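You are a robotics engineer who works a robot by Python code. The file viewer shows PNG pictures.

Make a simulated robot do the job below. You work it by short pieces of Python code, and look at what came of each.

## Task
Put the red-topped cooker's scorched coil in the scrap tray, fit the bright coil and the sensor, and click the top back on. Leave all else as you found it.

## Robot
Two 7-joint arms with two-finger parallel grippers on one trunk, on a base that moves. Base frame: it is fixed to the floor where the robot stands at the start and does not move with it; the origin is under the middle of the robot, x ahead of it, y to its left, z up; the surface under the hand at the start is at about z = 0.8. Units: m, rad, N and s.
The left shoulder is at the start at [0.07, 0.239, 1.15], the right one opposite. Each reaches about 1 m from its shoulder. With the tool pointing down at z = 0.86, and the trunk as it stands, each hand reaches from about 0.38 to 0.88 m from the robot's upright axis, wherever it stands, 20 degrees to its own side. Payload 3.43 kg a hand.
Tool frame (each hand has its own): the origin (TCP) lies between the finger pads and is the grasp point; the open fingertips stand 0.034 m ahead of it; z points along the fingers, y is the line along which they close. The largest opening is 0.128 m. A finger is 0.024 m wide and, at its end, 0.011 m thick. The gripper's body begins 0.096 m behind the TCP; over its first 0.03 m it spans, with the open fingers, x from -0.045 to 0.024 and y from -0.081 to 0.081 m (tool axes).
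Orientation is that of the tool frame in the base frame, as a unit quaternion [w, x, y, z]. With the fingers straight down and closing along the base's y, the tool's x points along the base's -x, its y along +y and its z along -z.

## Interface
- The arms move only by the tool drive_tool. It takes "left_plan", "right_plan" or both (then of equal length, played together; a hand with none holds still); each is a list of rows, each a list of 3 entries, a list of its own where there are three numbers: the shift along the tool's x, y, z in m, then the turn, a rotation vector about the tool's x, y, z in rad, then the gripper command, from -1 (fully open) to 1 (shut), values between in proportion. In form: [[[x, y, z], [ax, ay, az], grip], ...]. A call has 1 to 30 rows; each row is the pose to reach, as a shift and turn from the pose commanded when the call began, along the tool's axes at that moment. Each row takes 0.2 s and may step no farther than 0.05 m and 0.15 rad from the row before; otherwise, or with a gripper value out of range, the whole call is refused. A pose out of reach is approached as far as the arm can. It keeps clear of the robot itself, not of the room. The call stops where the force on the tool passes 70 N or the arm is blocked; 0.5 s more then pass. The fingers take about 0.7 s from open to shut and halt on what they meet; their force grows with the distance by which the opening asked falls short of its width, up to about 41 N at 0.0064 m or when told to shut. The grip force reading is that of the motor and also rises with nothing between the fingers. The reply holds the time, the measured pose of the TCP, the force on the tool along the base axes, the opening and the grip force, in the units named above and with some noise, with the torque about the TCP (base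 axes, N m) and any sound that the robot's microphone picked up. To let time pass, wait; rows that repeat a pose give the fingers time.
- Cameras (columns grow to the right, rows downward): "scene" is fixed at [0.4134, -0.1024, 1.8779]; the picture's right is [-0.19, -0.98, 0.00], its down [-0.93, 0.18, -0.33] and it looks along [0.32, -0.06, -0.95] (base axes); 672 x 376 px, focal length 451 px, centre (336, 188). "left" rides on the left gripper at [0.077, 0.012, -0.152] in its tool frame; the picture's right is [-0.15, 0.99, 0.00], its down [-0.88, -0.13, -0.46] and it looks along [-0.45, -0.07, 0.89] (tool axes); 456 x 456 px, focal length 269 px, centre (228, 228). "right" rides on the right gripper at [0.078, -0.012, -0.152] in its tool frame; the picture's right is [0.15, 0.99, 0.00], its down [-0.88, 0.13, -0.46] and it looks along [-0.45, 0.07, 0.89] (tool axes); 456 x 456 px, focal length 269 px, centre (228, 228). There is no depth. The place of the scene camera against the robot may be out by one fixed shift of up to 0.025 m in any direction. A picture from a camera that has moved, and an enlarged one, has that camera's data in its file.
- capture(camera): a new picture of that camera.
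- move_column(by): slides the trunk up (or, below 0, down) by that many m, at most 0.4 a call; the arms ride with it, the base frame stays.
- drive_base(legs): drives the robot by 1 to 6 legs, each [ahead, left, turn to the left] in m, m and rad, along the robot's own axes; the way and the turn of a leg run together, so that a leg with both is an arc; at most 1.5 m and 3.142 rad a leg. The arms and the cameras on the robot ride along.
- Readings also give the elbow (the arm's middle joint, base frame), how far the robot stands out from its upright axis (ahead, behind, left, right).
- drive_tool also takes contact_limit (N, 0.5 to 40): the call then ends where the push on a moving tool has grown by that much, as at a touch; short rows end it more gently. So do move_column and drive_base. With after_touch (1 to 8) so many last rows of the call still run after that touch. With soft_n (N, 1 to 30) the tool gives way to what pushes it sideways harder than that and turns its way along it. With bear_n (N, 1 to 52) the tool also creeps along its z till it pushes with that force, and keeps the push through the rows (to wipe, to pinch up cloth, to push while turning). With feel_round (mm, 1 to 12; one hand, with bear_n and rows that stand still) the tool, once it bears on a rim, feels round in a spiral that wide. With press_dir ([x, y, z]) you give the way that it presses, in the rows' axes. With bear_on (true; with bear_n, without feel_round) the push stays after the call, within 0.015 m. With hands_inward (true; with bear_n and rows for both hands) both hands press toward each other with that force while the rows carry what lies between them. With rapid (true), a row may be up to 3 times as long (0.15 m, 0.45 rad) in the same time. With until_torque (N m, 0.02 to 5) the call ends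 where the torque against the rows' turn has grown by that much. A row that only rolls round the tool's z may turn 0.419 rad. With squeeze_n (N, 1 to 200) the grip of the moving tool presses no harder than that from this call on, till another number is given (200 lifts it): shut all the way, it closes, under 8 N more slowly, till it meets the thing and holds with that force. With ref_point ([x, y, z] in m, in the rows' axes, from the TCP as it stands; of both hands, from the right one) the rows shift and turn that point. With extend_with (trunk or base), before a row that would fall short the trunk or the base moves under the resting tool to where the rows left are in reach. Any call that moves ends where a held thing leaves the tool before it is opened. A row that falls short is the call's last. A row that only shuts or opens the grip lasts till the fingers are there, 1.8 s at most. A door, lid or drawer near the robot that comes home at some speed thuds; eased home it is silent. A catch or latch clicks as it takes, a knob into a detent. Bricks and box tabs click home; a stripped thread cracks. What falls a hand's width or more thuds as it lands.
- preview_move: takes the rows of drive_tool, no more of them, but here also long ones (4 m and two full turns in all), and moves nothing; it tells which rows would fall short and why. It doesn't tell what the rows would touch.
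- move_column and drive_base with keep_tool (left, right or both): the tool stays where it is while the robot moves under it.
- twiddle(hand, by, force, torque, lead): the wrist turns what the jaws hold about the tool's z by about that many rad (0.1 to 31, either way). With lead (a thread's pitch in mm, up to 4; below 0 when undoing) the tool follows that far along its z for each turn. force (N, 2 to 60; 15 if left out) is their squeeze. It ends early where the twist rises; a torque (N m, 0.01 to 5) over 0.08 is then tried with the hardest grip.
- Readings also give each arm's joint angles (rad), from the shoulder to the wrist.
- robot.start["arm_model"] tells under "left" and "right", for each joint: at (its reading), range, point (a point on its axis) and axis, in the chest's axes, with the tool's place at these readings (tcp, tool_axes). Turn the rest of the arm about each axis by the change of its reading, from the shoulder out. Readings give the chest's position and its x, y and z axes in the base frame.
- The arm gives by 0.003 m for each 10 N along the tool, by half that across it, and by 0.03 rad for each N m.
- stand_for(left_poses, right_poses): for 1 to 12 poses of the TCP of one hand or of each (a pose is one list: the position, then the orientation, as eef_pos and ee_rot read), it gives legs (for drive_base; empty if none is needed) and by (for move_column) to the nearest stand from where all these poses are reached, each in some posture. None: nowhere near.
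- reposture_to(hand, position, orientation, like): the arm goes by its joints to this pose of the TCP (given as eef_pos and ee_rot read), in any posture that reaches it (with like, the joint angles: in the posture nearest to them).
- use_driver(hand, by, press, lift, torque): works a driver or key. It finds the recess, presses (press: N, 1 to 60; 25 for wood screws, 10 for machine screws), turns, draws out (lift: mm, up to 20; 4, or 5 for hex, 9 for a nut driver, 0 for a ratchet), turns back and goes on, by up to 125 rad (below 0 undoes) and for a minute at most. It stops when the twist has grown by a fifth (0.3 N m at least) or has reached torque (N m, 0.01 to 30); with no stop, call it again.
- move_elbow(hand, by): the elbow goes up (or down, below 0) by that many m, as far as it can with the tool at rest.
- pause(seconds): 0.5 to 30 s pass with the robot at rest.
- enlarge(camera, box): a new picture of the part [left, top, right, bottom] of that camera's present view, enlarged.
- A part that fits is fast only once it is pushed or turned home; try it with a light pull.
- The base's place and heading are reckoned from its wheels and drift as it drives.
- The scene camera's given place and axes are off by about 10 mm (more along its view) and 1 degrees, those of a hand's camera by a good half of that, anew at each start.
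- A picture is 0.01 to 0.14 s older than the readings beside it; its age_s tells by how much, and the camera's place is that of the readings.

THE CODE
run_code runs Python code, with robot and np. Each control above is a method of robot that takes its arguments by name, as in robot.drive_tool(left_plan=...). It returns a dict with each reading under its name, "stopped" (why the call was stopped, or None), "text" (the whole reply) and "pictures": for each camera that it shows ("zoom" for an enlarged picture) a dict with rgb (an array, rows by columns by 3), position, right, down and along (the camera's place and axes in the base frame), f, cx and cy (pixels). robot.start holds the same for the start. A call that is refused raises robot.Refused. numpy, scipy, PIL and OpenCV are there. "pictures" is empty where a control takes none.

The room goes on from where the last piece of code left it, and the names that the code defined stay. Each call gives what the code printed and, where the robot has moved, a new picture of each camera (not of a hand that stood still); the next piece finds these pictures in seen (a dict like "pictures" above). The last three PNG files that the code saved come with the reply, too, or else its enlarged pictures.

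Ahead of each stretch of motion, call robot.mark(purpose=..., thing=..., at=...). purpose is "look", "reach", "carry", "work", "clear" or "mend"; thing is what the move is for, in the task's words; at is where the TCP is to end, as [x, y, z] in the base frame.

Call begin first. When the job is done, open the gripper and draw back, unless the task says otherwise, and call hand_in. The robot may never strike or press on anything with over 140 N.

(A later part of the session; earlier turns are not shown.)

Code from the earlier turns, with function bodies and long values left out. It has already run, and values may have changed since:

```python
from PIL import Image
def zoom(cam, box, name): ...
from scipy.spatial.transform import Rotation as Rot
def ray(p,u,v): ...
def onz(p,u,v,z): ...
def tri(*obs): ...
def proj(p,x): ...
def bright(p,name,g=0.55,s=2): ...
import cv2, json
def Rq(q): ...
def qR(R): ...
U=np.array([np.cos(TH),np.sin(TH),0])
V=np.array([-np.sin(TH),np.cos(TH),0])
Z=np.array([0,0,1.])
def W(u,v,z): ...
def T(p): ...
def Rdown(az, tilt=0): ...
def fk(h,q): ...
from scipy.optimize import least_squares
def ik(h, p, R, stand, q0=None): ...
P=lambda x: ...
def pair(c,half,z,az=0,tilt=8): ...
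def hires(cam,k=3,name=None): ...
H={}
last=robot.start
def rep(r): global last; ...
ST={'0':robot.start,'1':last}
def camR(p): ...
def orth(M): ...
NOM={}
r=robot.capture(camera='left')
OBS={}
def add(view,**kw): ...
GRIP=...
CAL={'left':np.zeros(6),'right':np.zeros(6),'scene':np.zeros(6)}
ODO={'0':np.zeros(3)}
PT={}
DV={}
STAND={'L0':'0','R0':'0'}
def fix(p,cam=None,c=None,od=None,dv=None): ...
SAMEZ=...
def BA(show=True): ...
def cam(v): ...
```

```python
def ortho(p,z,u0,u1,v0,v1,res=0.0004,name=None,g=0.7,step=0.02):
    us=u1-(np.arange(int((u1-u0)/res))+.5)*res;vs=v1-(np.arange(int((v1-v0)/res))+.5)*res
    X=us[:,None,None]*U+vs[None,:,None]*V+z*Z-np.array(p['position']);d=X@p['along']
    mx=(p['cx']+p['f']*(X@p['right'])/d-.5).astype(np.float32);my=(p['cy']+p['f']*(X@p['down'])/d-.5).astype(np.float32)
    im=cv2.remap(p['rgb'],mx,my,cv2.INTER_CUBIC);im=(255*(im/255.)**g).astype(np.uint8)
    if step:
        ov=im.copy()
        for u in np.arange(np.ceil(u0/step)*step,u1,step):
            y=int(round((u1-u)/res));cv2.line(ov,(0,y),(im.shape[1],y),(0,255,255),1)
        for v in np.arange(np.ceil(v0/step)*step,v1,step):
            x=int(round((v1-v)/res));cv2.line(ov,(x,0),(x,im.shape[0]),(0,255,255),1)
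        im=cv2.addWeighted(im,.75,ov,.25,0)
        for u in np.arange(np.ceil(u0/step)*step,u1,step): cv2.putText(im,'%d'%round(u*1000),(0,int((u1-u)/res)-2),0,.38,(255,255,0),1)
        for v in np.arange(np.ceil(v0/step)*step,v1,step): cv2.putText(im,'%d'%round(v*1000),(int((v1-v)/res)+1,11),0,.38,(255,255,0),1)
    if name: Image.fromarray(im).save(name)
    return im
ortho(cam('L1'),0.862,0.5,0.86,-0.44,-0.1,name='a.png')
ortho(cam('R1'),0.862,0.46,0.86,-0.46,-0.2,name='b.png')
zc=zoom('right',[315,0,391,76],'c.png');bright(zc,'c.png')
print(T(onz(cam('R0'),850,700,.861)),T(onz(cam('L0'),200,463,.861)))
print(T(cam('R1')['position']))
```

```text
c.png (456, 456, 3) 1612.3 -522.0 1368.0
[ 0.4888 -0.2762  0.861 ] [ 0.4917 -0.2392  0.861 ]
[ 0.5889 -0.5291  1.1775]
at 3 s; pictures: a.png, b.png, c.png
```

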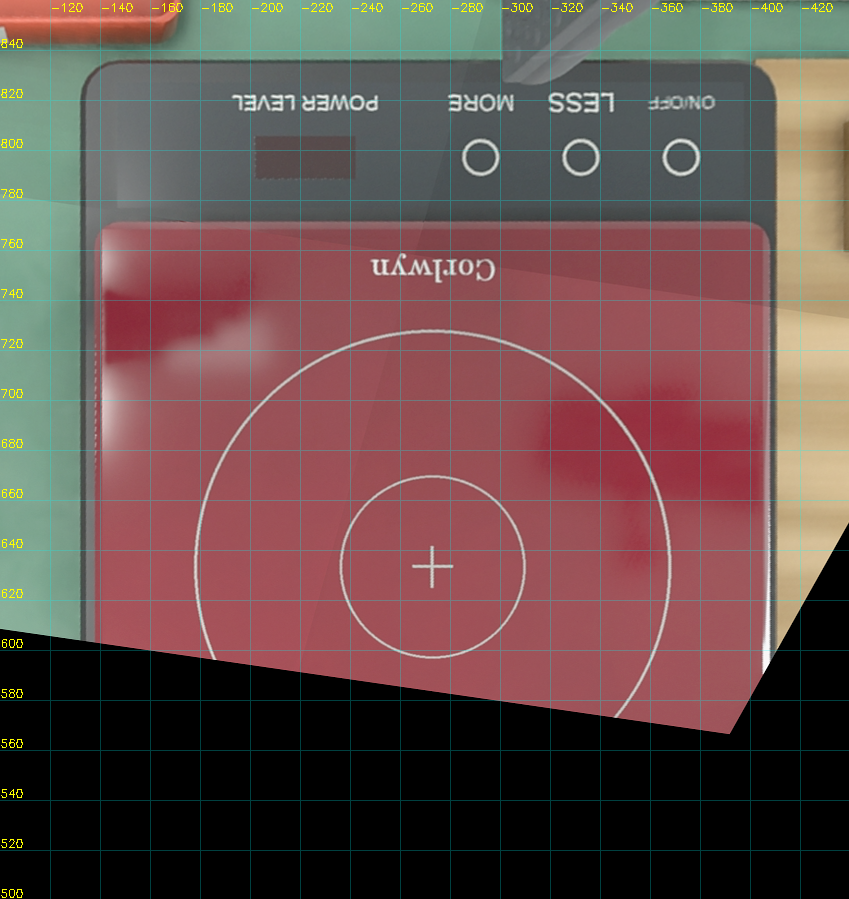

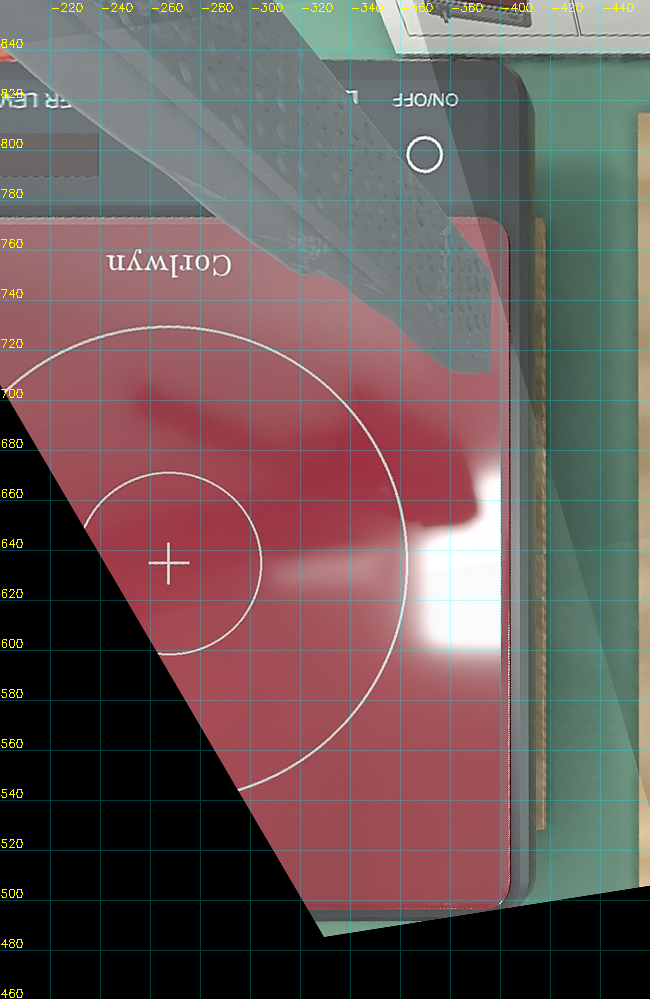

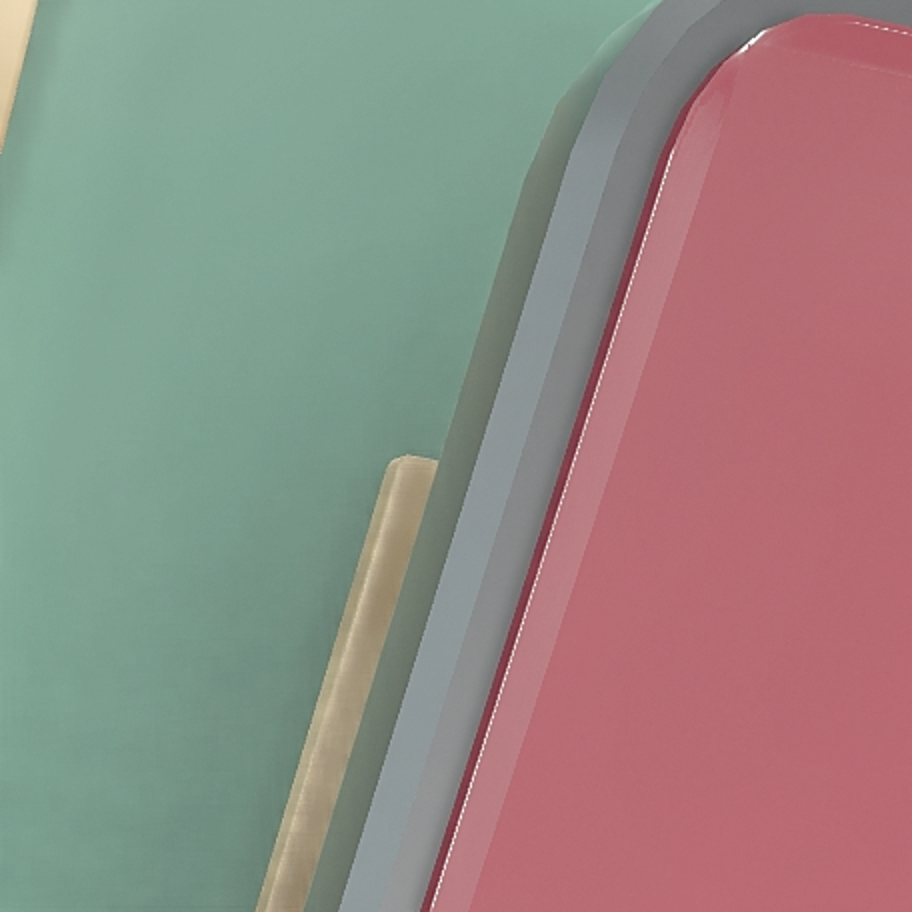

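```python
from scipy.interpolate import PchipInterpolator
def pose(h,r=None):
    r=r or last;return np.array(r[h+'_eef_pos']),Rq(r[h+'_ee_rot'])
def gcmd(gap): return float(np.clip(1-2*gap/0.128,-1,1))
GC={'left':-1.,'right':-1.}
def plan(way,step=0.04,astep=0.13,nmin=2,start=None):
    # way: {hand:[(pos,R or None,grip or None),...]}, same count for both hands
    D={}
    for h,w in way.items():
        p0,R0=(start or {}).get(h) or pose(h);ps=[np.zeros(3)];rs=[np.zeros(3)];gs=[GC[h]]
        for p,R,g in w:
            ps.append(R0.T@(p-p0));rs.append(rs[-1] if R is None else Rot.from_matrix(R0.T@R).as_rotvec());gs.append(gs[-1] if g is None else g)
        D[h]=np.c_[ps,rs,gs]
    seg=np.max([np.maximum(np.linalg.norm(np.diff(d[:,:3],axis=0),axis=1)/step,np.linalg.norm(np.diff(d[:,3:6],axis=0),axis=1)/astep) for d in D.values()],0)+1e-3
    s=np.r_[0,np.cumsum(seg)]
    for n in range(max(nmin,int(s[-1])),200):
        t=np.arange(n+1)/n;e=t-0.6*np.sin(2*np.pi*t)/(2*np.pi)
        out={h:PchipInterpolator(s,d)(e*s[-1]) for h,d in D.items()}
        if all(np.linalg.norm(np.diff(o[:,:3],axis=0),axis=1).max()<=step*1.15 and np.linalg.norm(np.diff(o[:,3:6],axis=0),axis=1).max()<=astep*1.1 for o in out.values()): break
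    return {h+'_plan':[[r[:3].tolist(),r[3:6].tolist(),float(np.clip(r[6],-1,1))] for r in o[1:]] for h,o in out.items()}
def run(pl,**kw):
    r=robot.drive_tool(**pl,**kw)
    for k,v in pl.items(): GC[k[:-5]]=v[-1][2]
    return rep(r)
def mark(purpose,thing,p): robot.mark(purpose=purpose,thing=thing,at=[float(x) for x in p])
print('cable',[T(onz(cam('L1'),u,v,.8)) for u,v in((1362,270),(1310,450))],T(onz(cam('L0'),1075,330,.8)))
l,r_=pair((.655,-.2717),.168,.925,0,10)
pl=plan({'left':[(l[0],l[1],-1)],'right':[(r_[0],r_[1],-1)]})
print(len(pl['left_plan']));pv=robot.preview_move(**pl);print(pv['text'])
```

```text
cable [array([0.7447, 0.1945, 0.8   ]), array([0.8338, 0.1869, 0.8   ])] [0.5936 0.1913 0.8   ]
18
every row is in reach
at 3 s; pictures: scene
```

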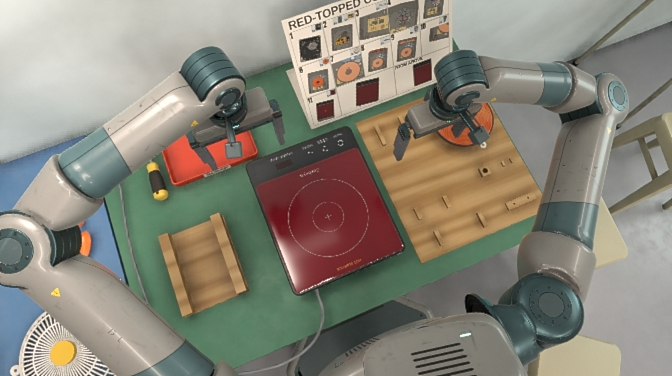

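```python
mark('reach',"cooker's top",r_[0])
r=run(pl);ST['2']=r
H['L2']=hires('left',3,'a.png');H['R2']=hires('right',3,'b.png')
for v in('L2','R2'): print(v,proj(cam(v),PT['cross']))
```

```text
t 7.7 stopped None
left uvz [ 0.6539 -0.1012  0.9243] z [ 0.003 -0.177 -0.984] y [-1.    -0.001 -0.003] F [-0.4 -0.  -0.3] M [-0.01  0.02 -0.03] gap 0.1278 0.0 q [1.738, 0.817, -1.752, 2.344, -1.525, 1.272, -0.061]
right uvz [ 0.6535 -0.4412  0.9247] z [ 0.003  0.167 -0.986] y [1.    0.004 0.003] F [ 0.7  0.5 -0.1] M [0.01 0.02 0.  ] gap 0.1278 0.0 q [1.422, 0.883, -1.354, 2.354, -1.555, 1.539, -0.108]
left joints allow a turn about the tool's z of: [2.793, -2.967] | right joints allow a turn about the tool's z of: [2.967, -2.793] | robot x, y, heading: [0.2642, -0.211, 0.214] | chest position: [0.2675, -0.2098, 1.1496]
L2 [ 673.9509 -157.0271]
R2 [ 684.6697 -142.4678]
at 8 s; pictures: scene, right, left, a.png, b.png
```

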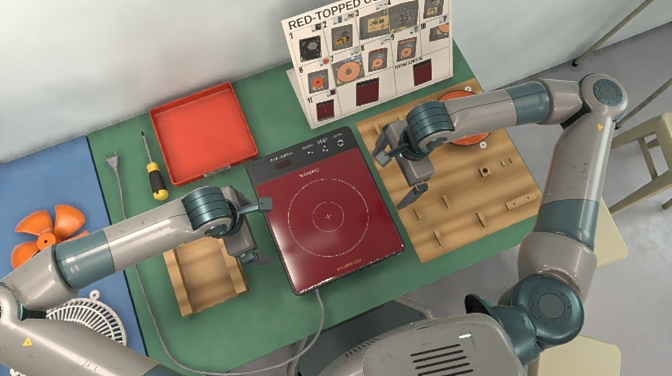

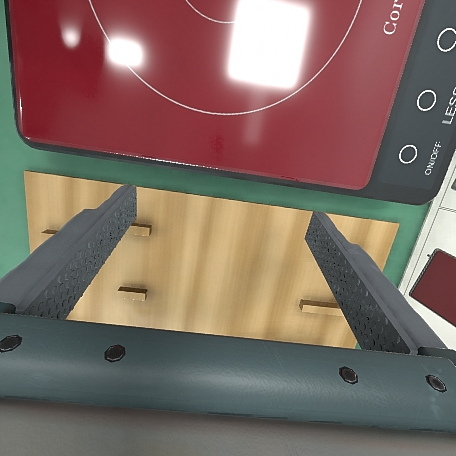

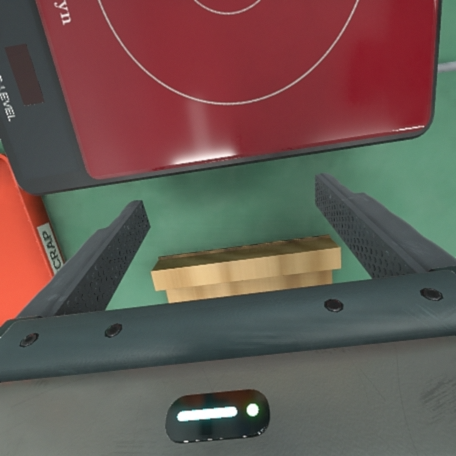

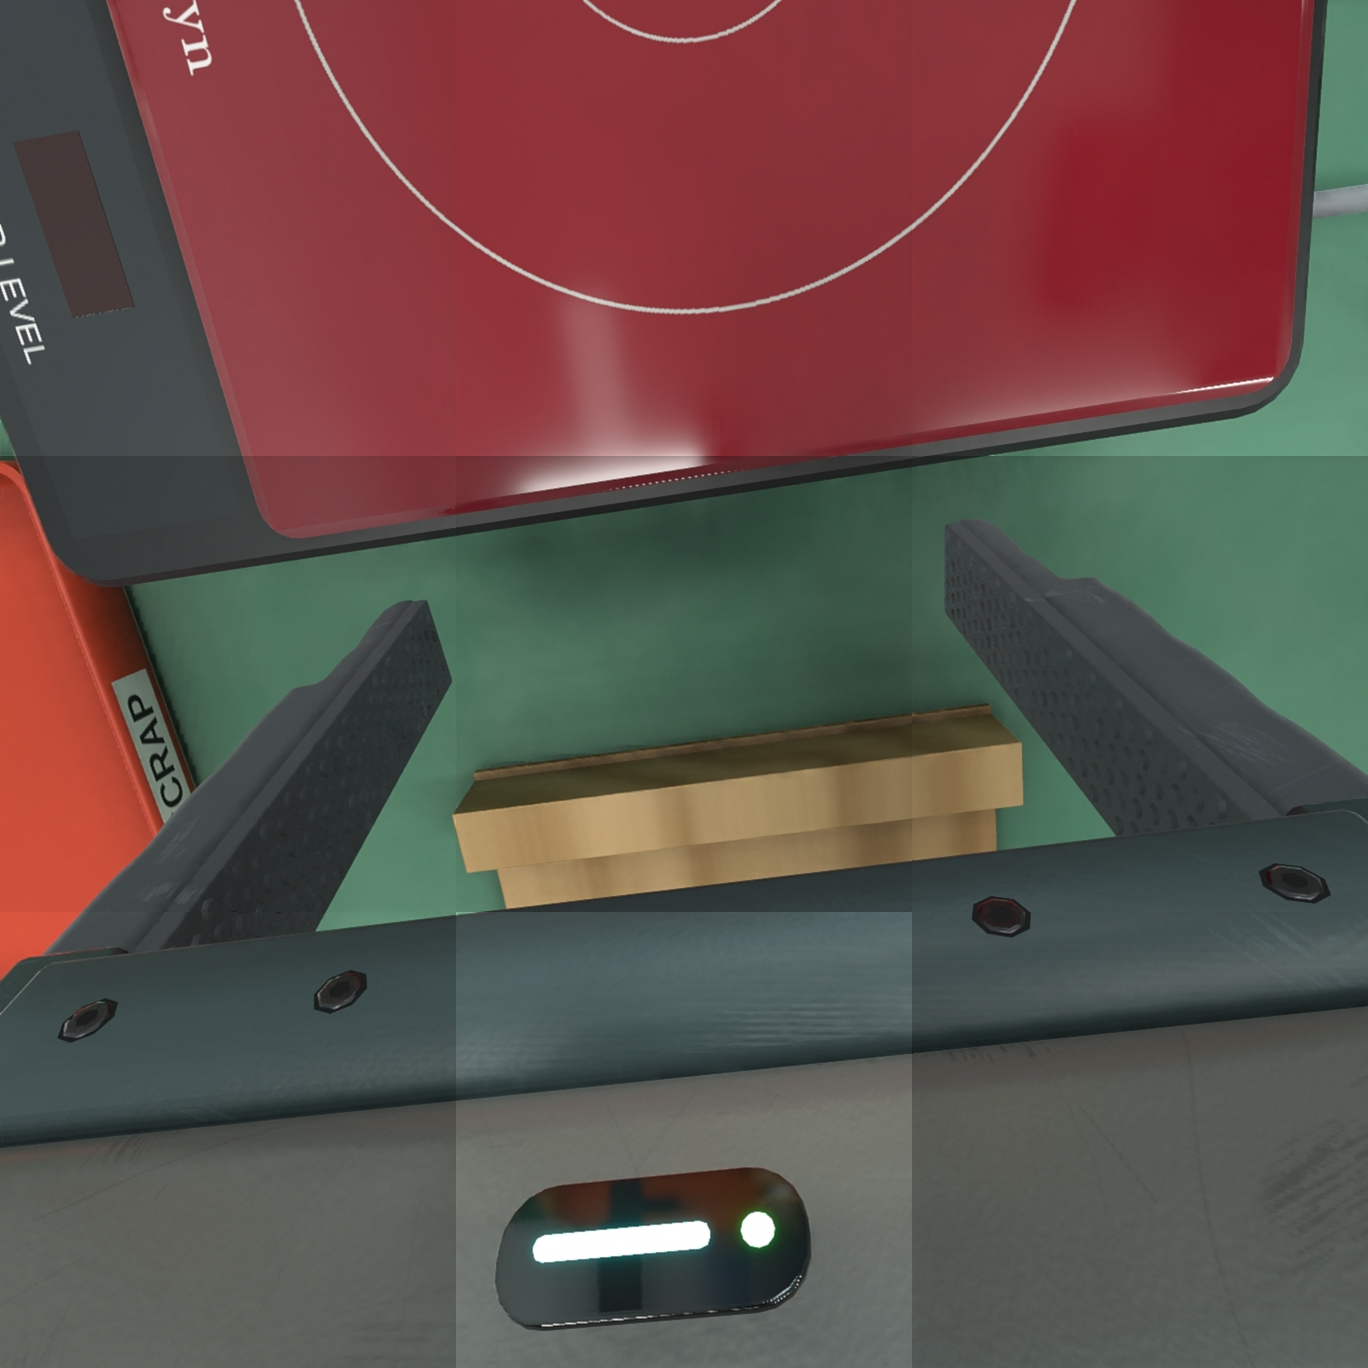

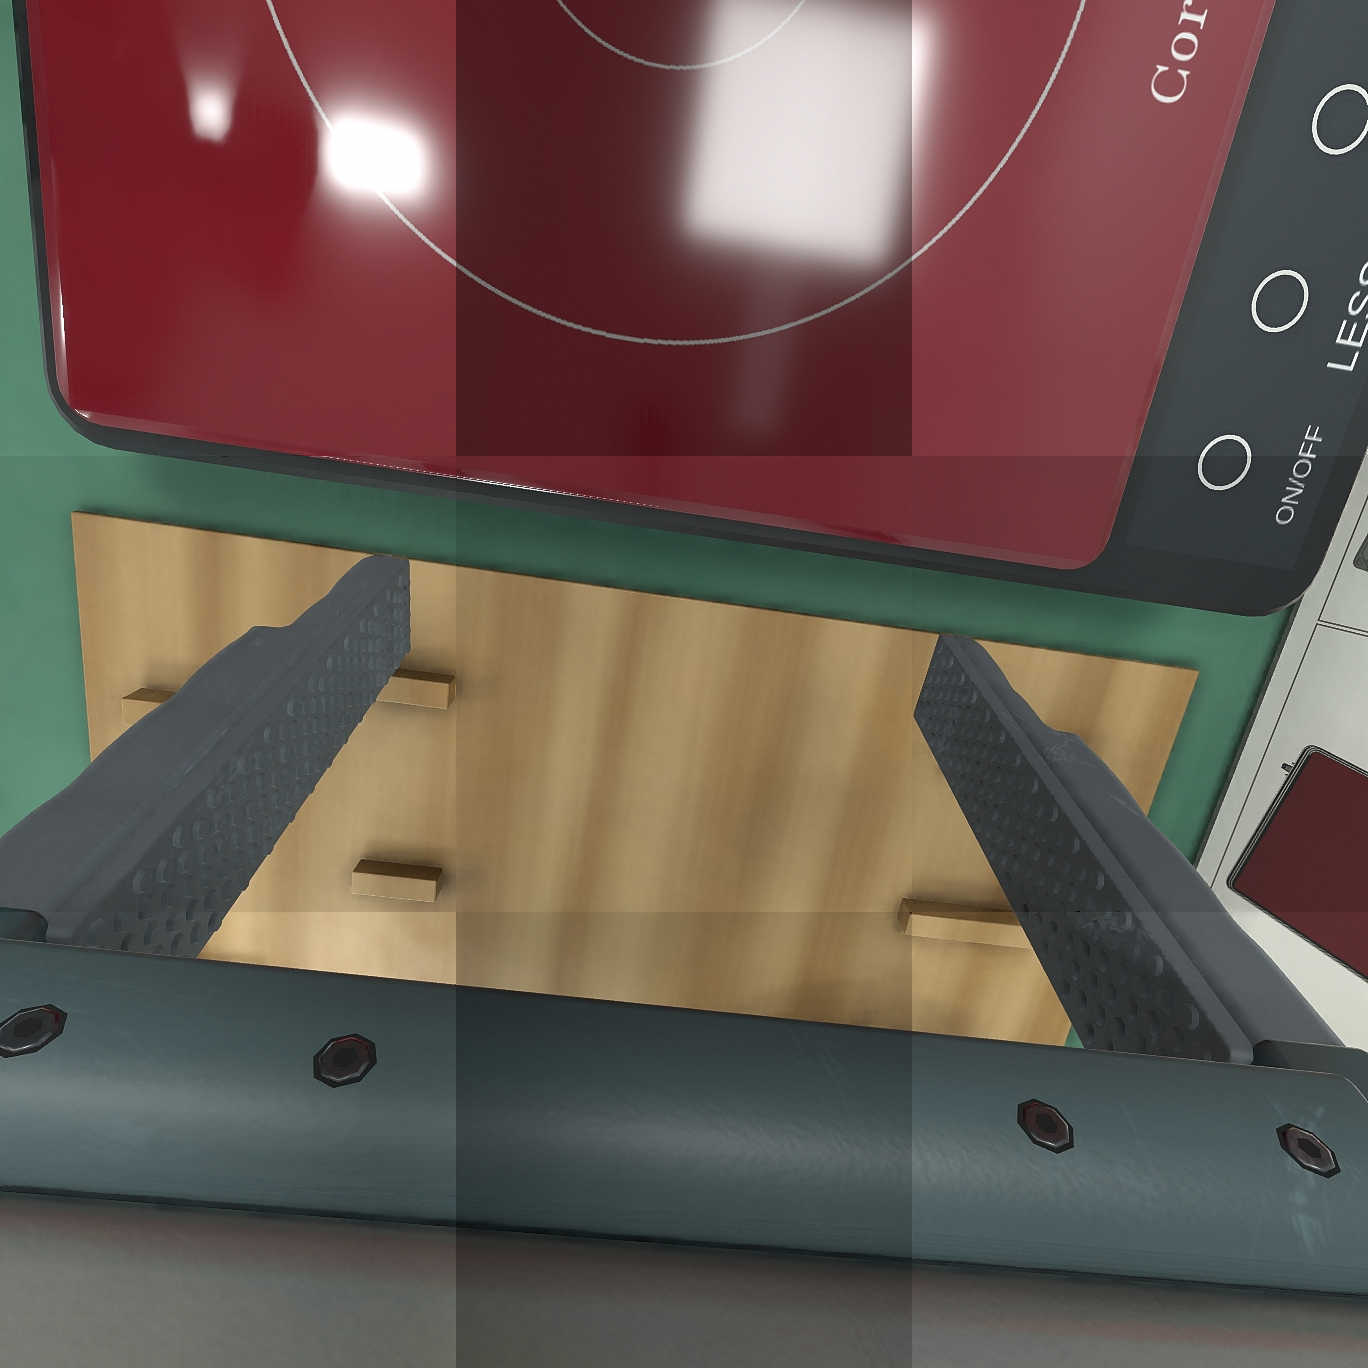

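```python
add('L2',d1=(79,130),d2=(135,306),d3=(73,318),d4=(13,142),r1=(453,815),r2=(467,872),r3=(1022,742),r4=(1023,804))
add('R2',on=(1224.5,462),less=(1279.5,301),more=(1341.5,119),bFL=(1198,672),bNL=(72,513),k2=(395,886))
BA()
ortho(cam('L2'),0.861,0.47,0.86,-0.26,-0.1,name='a.png')
ortho(cam('R2'),0.861,0.47,0.86,-0.44,-0.28,name='b.png')
```

```text
res R0 k2 [-5.2  1.6]
  res R2 k2 [   0.5 -186.6]
left grip rms 0.45
right grip rms 0.91
cost 341.6582918523902 275 150
{'left': array([-0.002 ,  0.0039, -0.0002,  0.0005,  0.003 ,  0.0036]), 'right': array([ 0.0013, -0.0058,  0.0044, -0.0059,  0.0089, -0.0006]), 'scene': array([ 0.0025, -0.011 , -0.0155, -0.0242,  0.0013, -0.0006])} [ 0.0221  0.029   0.0528 -0.1023  0.0113  0.0345] {'0': array([ 0.0047, -0.0005, -0.0019])}
bFL [ 0.8562 -0.4414  0.801 ]
bNL [ 0.455  -0.4417  0.801 ]
cross [ 0.6328 -0.272   0.8666]
d1 [ 0.7867 -0.2419  0.864 ]
d2 [ 0.7866 -0.2018  0.864 ]
d3 [ 0.8034 -0.2015  0.8643]
d4 [ 0.8036 -0.242   0.8643]
e1 [ 0.6665 -0.7181  0.821 ]
e2 [ 0.7704 -0.6139  0.821 ]
hH [ 0.5093 -0.3019  0.8666]
hold [ 0.6032 -0.6933  0.8123]
hub [ 0.7538 -0.7015  0.8276]
k1 [ 0.5678 -0.5663  0.8103]
k2 [ 0.5677 -0.4872  0.8157]
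k3 [ 0.7969 -0.5553  0.8119]
k4 [ 0.7947 -0.486   0.8154]
less [ 0.7952 -0.3315  0.8641]
more [ 0.7952 -0.2915  0.8642]
on [ 0.7952 -0.3713  0.8641]
r1 [ 0.751  -0.0342  0.8319]
r2 [ 0.7512 -0.0112  0.8319]
r3 [ 0.5525 -0.035   0.8319]
r4 [ 0.5529 -0.0119  0.8318]
r5 [0.5536 0.1175 0.8319]
r6 [0.5525 0.0931 0.8319]
r7 [0.7515 0.1182 0.8319]
r8 [0.7512 0.0952 0.8319]
at 8 s; pictures: a.png, b.png
```

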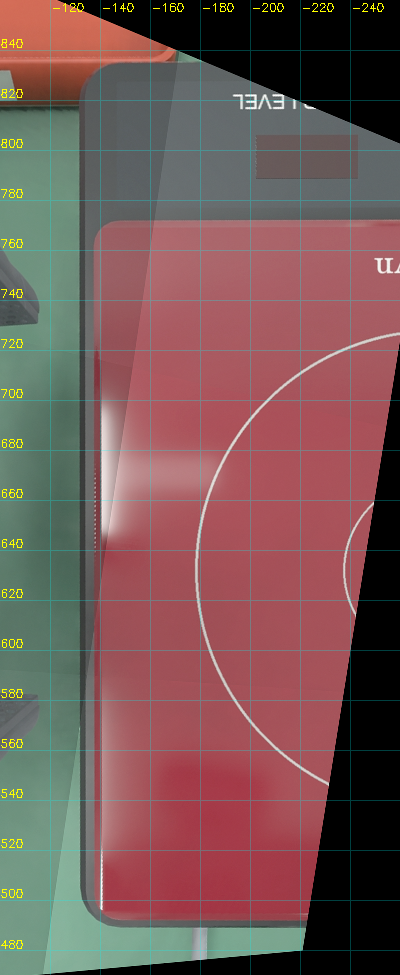

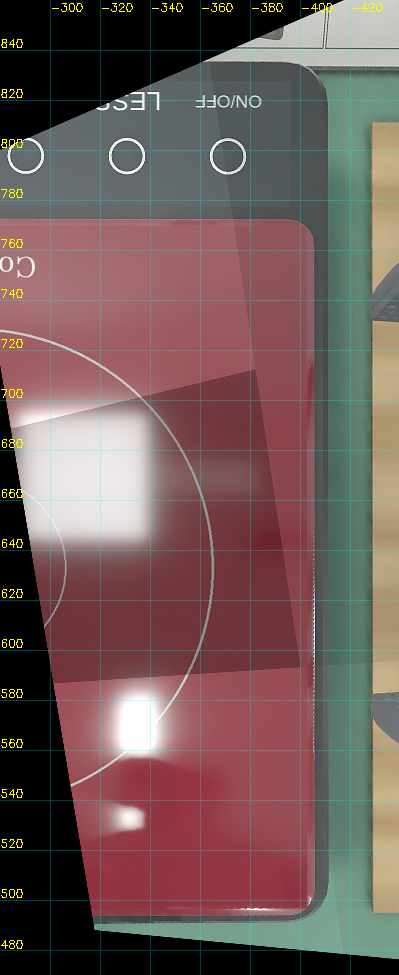

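```python
del OBS[('R2','k2')];add('R2',k1=(395,886));BA(show=['cross','hub','hold','r1'])
TC=(.655,-.2717)
a=pair(TC,.165,.882,0,10);b=pair(TC,.159,.873,0,10)
mark('reach',"cooker's top",b[1][0])
r=run(plan({'left':[(*a[0],-1),(*b[0],-1)],'right':[(*a[1],-1),(*b[1],-1)]},step=0.015))
def still(n): return {h+'_plan':[[[0,0,0],[0,0,0],GC[h]]]*n for h in('left','right')}
def refpt(c):
    p,R=pose('right');return (R.T@(c-p)).tolist()
if r['stopped'] is None and max(np.linalg.norm(r[h+'_wrist_force']) for h in('left','right'))<6:
    r=run(still(5),bear_n=25,hands_inward=True,ref_point=refpt(W(*TC,.855)))
```

```text
left grip rms 0.41
right grip rms 0.9
cost 26.000502569807313 275 150
{'left': array([-0.0021,  0.0038, -0.0002, -0.0004,  0.0035,  0.0037]), 'right': array([ 0.0014, -0.0059,  0.0044, -0.0063,  0.0082, -0.0005]), 'scene': array([ 0.0036, -0.0081, -0.0165, -0.0218,  0.0002,  0.0001])} [ 0.0224  0.0288  0.0526 -0.1025  0.0113  0.0345] {'0': array([ 0.0038,  0.0007, -0.0035])}
cross [ 0.6329 -0.2719  0.8659]
hub [ 0.7528 -0.7004  0.8301]
hold [ 0.6035 -0.6947  0.8092]
r1 [ 0.7513 -0.0339  0.8313]
t 9.1 stopped None
left uvz [ 0.6568 -0.1118  0.8741] z [ 0.    -0.174 -0.985] y [-1. -0. -0.] F [-0.  -0.5 -0.2] M [ 0.01 -0.01  0.01] gap 0.1278 0.1 q [1.635, 0.778, -1.791, 2.327, -1.656, 1.236, -0.026]
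right uvz [ 0.6563 -0.4296  0.8746] z [-0.004  0.179 -0.984] y [ 1.    -0.005 -0.005] F [ 0.6  1.  -0.7] M [-0.    0.03  0.  ] gap 0.1278 0.1 q [1.318, 0.862, -1.401, 2.339, -1.688, 1.489, -0.105]
left joints allow a turn about the tool's z of: [2.967, -2.967] | right joints allow a turn about the tool's z of: [3.142, -2.793] | robot x, y, heading: [0.2643, -0.211, 0.214] | chest position: [0.2679, -0.2098, 1.1496]
t 10.3 stopped None
left uvz [ 0.656  -0.116   0.8736] z [-0.002 -0.156 -0.988] y [-1.     0.     0.002] F [ 0.  23.1  0.5] M [ 0.42 -0.05 -0.03] gap 0.1274 0.1 q [1.635, 0.754, -1.791, 2.321, -1.658, 1.257, -0.003]
right uvz [ 0.6558 -0.4263  0.8744] z [-0.004  0.156 -0.988] y [ 1.     0.003 -0.003] F [ -1.1 -26.5   2.9] M [-0.44  0.01  0.38] gap 0.1278 0.1 q [1.326, 0.838, -1.405, 2.334, -1.688, 1.515, -0.093]
left_mean force: [-3.36, 17.53, 1.38] | right_mean force: [3.48, -19.28, 1.72] | left joints allow a turn about the tool's z of: [2.967, -2.967] | right joints allow a turn about the tool's z of: [3.142, -2.793] | robot x, y, heading: [0.2642, -0.211, 0.214] | chest position: [0.2672, -0.2102, 1.1496]
at 10 s; pictures: scene, right, left
```

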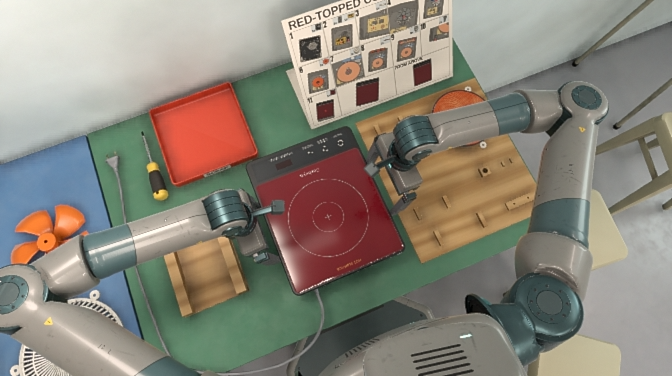

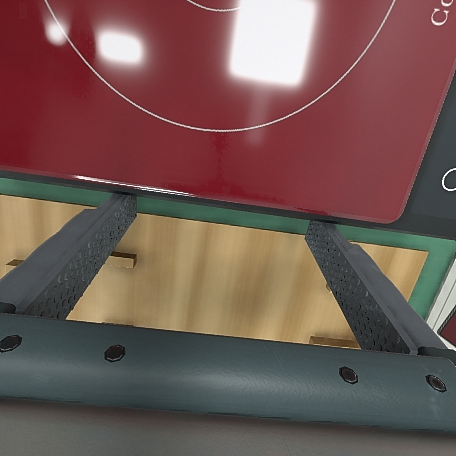

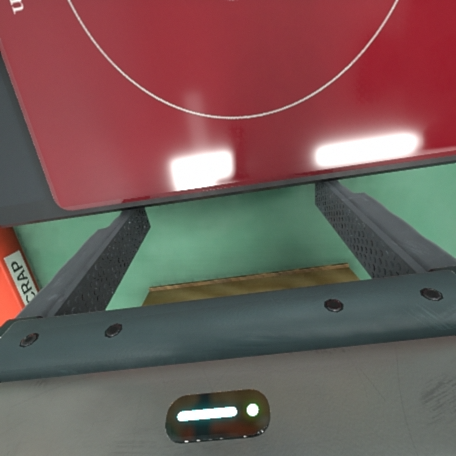

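```python
ST['topgrip']=last
H['L3']=hires('left',3);H['R3']=hires('right',3)
def carry_rows(way,step=0.03,astep=0.06,nmin=2,hold=0,ease=0.7):
    # way: list of (du,dv,dz,yaw_deg) cumulative
    d=np.array([[0,0,0,0]]+[list(w)+[0]*(4-len(w)) for w in way],float);d[:,3]=np.radians(d[:,3])
    seg=np.maximum(np.linalg.norm(np.diff(d[:,:3],axis=0),axis=1)/step,abs(np.diff(d[:,3]))/astep)+1e-3;s=np.r_[0,np.cumsum(seg)]
    n=min(30-hold,max(nmin,int(np.ceil(s[-1]*(1+ease)))));t=np.arange(1,n+1)/n;e=t-ease*np.sin(2*np.pi*t)/(2*np.pi)
    o=PchipInterpolator(s,d)(e*s[-1]);o=np.r_[o,np.repeat(o[-1:],hold,0)];out={}
    for h in('left','right'):
        R=pose(h)[1];out[h+'_plan']=[[(R.T@W(*x[:3])).tolist(),(R.T@Z*x[3]).tolist(),GC[h]] for x in o]
    return out
def mid(dz=-0.02): return (pose('left')[0]+pose('right')[0])/2+Z*dz
def carry(way,F,**kw):
    ex={k:kw.pop(k) for k in list(kw) if k in('contact_limit','soft_n','after_touch')}
    r=run(carry_rows(way,**kw),bear_n=F,hands_inward=True,ref_point=refpt(mid()),**ex)
    d=T(pose('left')[0]-pose('right')[0])
    print('mid',T(mid(0)),'sep',d,'az',round(np.degrees(np.arctan2(-d[0],d[1])),2),'sumF',T(np.array(r['left_wrist_force'])+r['right_wrist_force']).round(1),('mean',T(np.array(r['left_mean force'])+r['right_mean force']).round(2)) if 'left_mean force' in r else '')
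    return r
mark('work',"cooker's top",pose('right')[0]+Z*.015)
r=carry([(0,0,.015)],28,step=0.003,hold=2)
Image.fromarray(r['pictures']['scene']['rgb'][100:320,200:460]).save('a.png') if 'scene' in r['pictures'] else None
```

```text
t 12.7 stopped None
left uvz [ 0.6549 -0.1162  0.8852] z [-0.002 -0.146 -0.989] y [-1.     0.     0.002] F [ 1.4 27.7 -3.2] M [ 0.61 -0.07 -0.11] gap 0.1274 0.2 q [1.656, 0.752, -1.773, 2.327, -1.625, 1.276, -0.002]
right uvz [ 0.6555 -0.4247  0.8866] z [-0.006  0.152 -0.988] y [ 1.     0.003 -0.005] F [  0.1 -27.3  -4.3] M [-0.6   0.01  0.37] gap 0.1278 0.0 q [1.347, 0.833, -1.391, 2.339, -1.655, 1.532, -0.082]
left_mean force: [-4.58, 26.97, -3.62] | right_mean force: [4.31, -26.73, -3.29] | left joints allow a turn about the tool's z of: [2.967, -2.967] | right joints allow a turn about the tool's z of: [2.967, -2.793] | robot x, y, heading: [0.2642, -0.211, 0.214] | chest position: [0.2686, -0.2091, 1.151] | heard: pop
mid [ 0.6552 -0.2704  0.8859] sep [-0.0006  0.3085 -0.0014] az 0.11 sumF [ 1.5  0.4 -7.5] ('mean', array([-0.22,  0.29, -6.91]))
at 13 s; pictures: scene, right, left, 135_zoom.png, 136_zoom.png, 137_zoom.png
```

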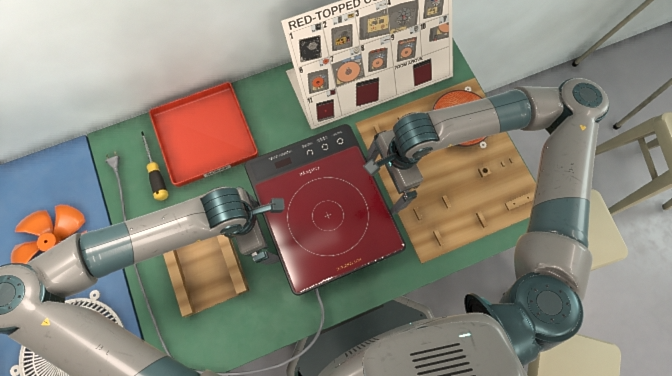

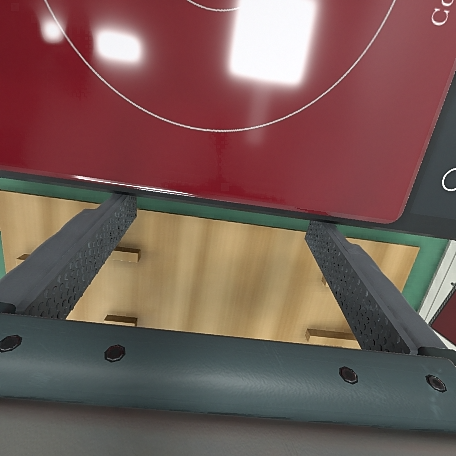

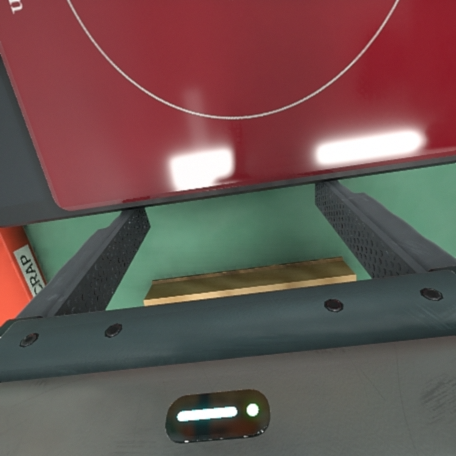

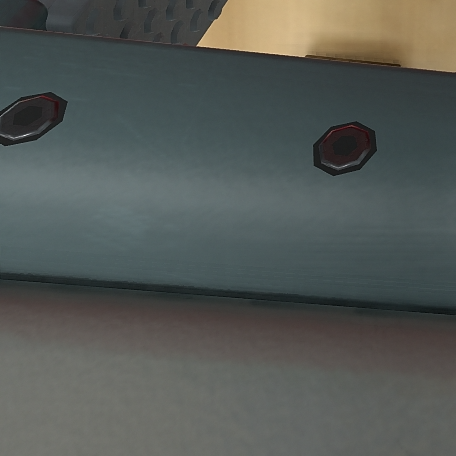

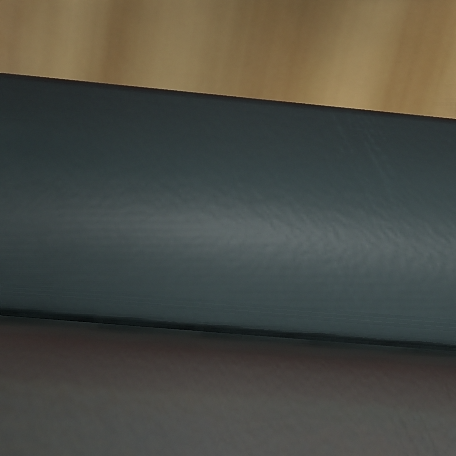

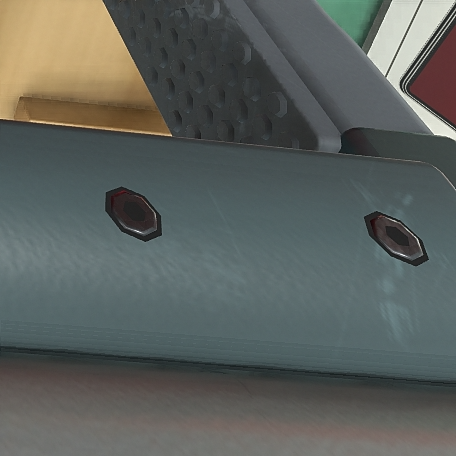

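```python
way=[(0,0,.035),(-.003,.05,.055),(-.01,.28,.055),(-.011,.321,.03),(-.011,.321,-.012)]
pv=robot.preview_move(**carry_rows(way,step=0.03));print(pv['text'])
if 'every row' in pv['text']:
    mark('carry',"cooker's top",pose('right')[0]+W(-.011,.321,-.04))
    r=carry(way,25,step=0.03)
```

```text
every row is in reach
t 18.1 stopped None
left uvz [0.6453 0.1339 0.8716] z [ 0.    -0.174 -0.985] y [-1. -0. -0.] F [-0.4  0.1 -0.1] M [-0.02 -0.02  0.01] gap 0.128 0.1 q [1.553, 1.391, -1.688, 2.215, -1.538, 1.339, -0.766]
right uvz [ 0.6467 -0.0324  0.8818] z [ 0.006  0.176 -0.984] y [ 1.    -0.007  0.005] F [ 0.4 -1.1  3.9] M [-0.09 -0.31 -0.06] gap 0.1278 0.1 q [1.412, -0.131, -1.506, 1.723, -1.773, 1.506, 0.279]
left joints allow a turn about the tool's z of: [2.094, -3.665] | right joints allow a turn about the tool's z of: [2.967, -3.142] | robot x, y, heading: [0.2642, -0.211, 0.214] | chest position: [0.2674, -0.2067, 1.1499]
mid [0.646  0.0507 0.8767] sep [-0.0014  0.1663 -0.0102] az 0.49 sumF [-0.  -1.   3.8]
at 18 s; pictures: scene, right, left
```

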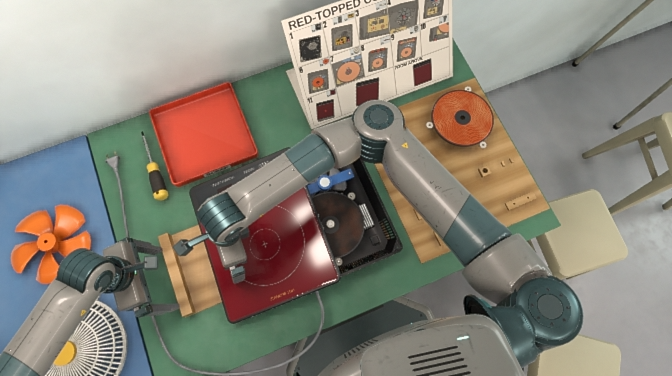

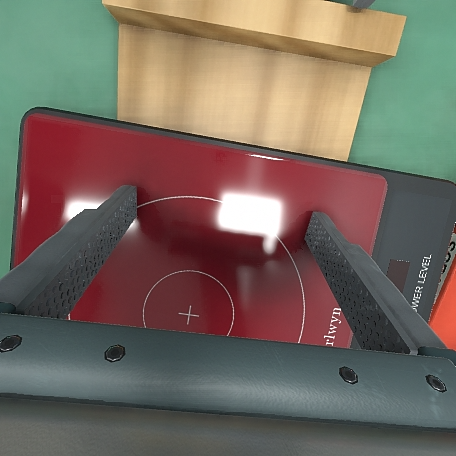

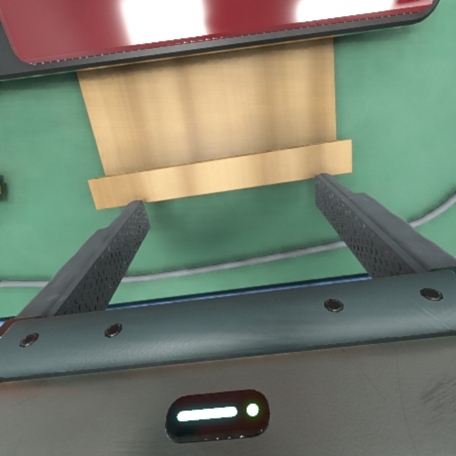

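```python
print(last['text']);ST['4']=last
H['L4']=hires('left',3,'a.png');H['R4']=hires('right',3,'b.png');H['S4']=hires('scene',2,'c.png')
```

```text
time_s: 18.1
left_eef_pos: [0.6043, 0.263, 0.8716]
left_ee_rot: [0.055, 0.773, -0.628, 0.068]
left_wrist_force: [-0.4, 0.0, -0.1]
left_wrist_torque: [-0.02, -0.02, 0.01]
left_finger_gap: 0.128
left_grip_force: 0.1
left_joint angles: [1.553, 1.391, -1.688, 2.215, -1.538, 1.339, -0.766]
left_elbow: [0.3018, 0.4669, 1.1442]
right_eef_pos: [0.6397, 0.1005, 0.8818]
right_ee_rot: [-0.067, 0.631, 0.771, 0.058]
right_wrist_force: [0.6, -1.0, 3.9]
right_wrist_torque: [-0.03, -0.32, -0.06]
right_finger_gap: 0.1278
right_grip_force: 0.1
right_joint angles: [1.412, -0.131, -1.506, 1.723, -1.773, 1.506, 0.279]
right_elbow: [0.7708, -0.2551, 1.0844]
left joints allow a turn about the tool's z of: [2.094, -3.665]
right joints allow a turn about the tool's z of: [2.967, -3.142]
trunk travel left (down, up): [-0.63, 0.31]
robot x, y, heading: [0.2642, -0.211, 0.214]
stands out: [0.56, 0.299, 0.732, 0.304]
chest position: [0.2674, -0.2067, 1.1499]
chest axes: [[0.978, 0.2088, -0.003], [-0.2088, 0.978, -0.0021], [0.0025, 0.0027, 1.0]]
at 18 s; pictures: a.png, b.png, c.png
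```

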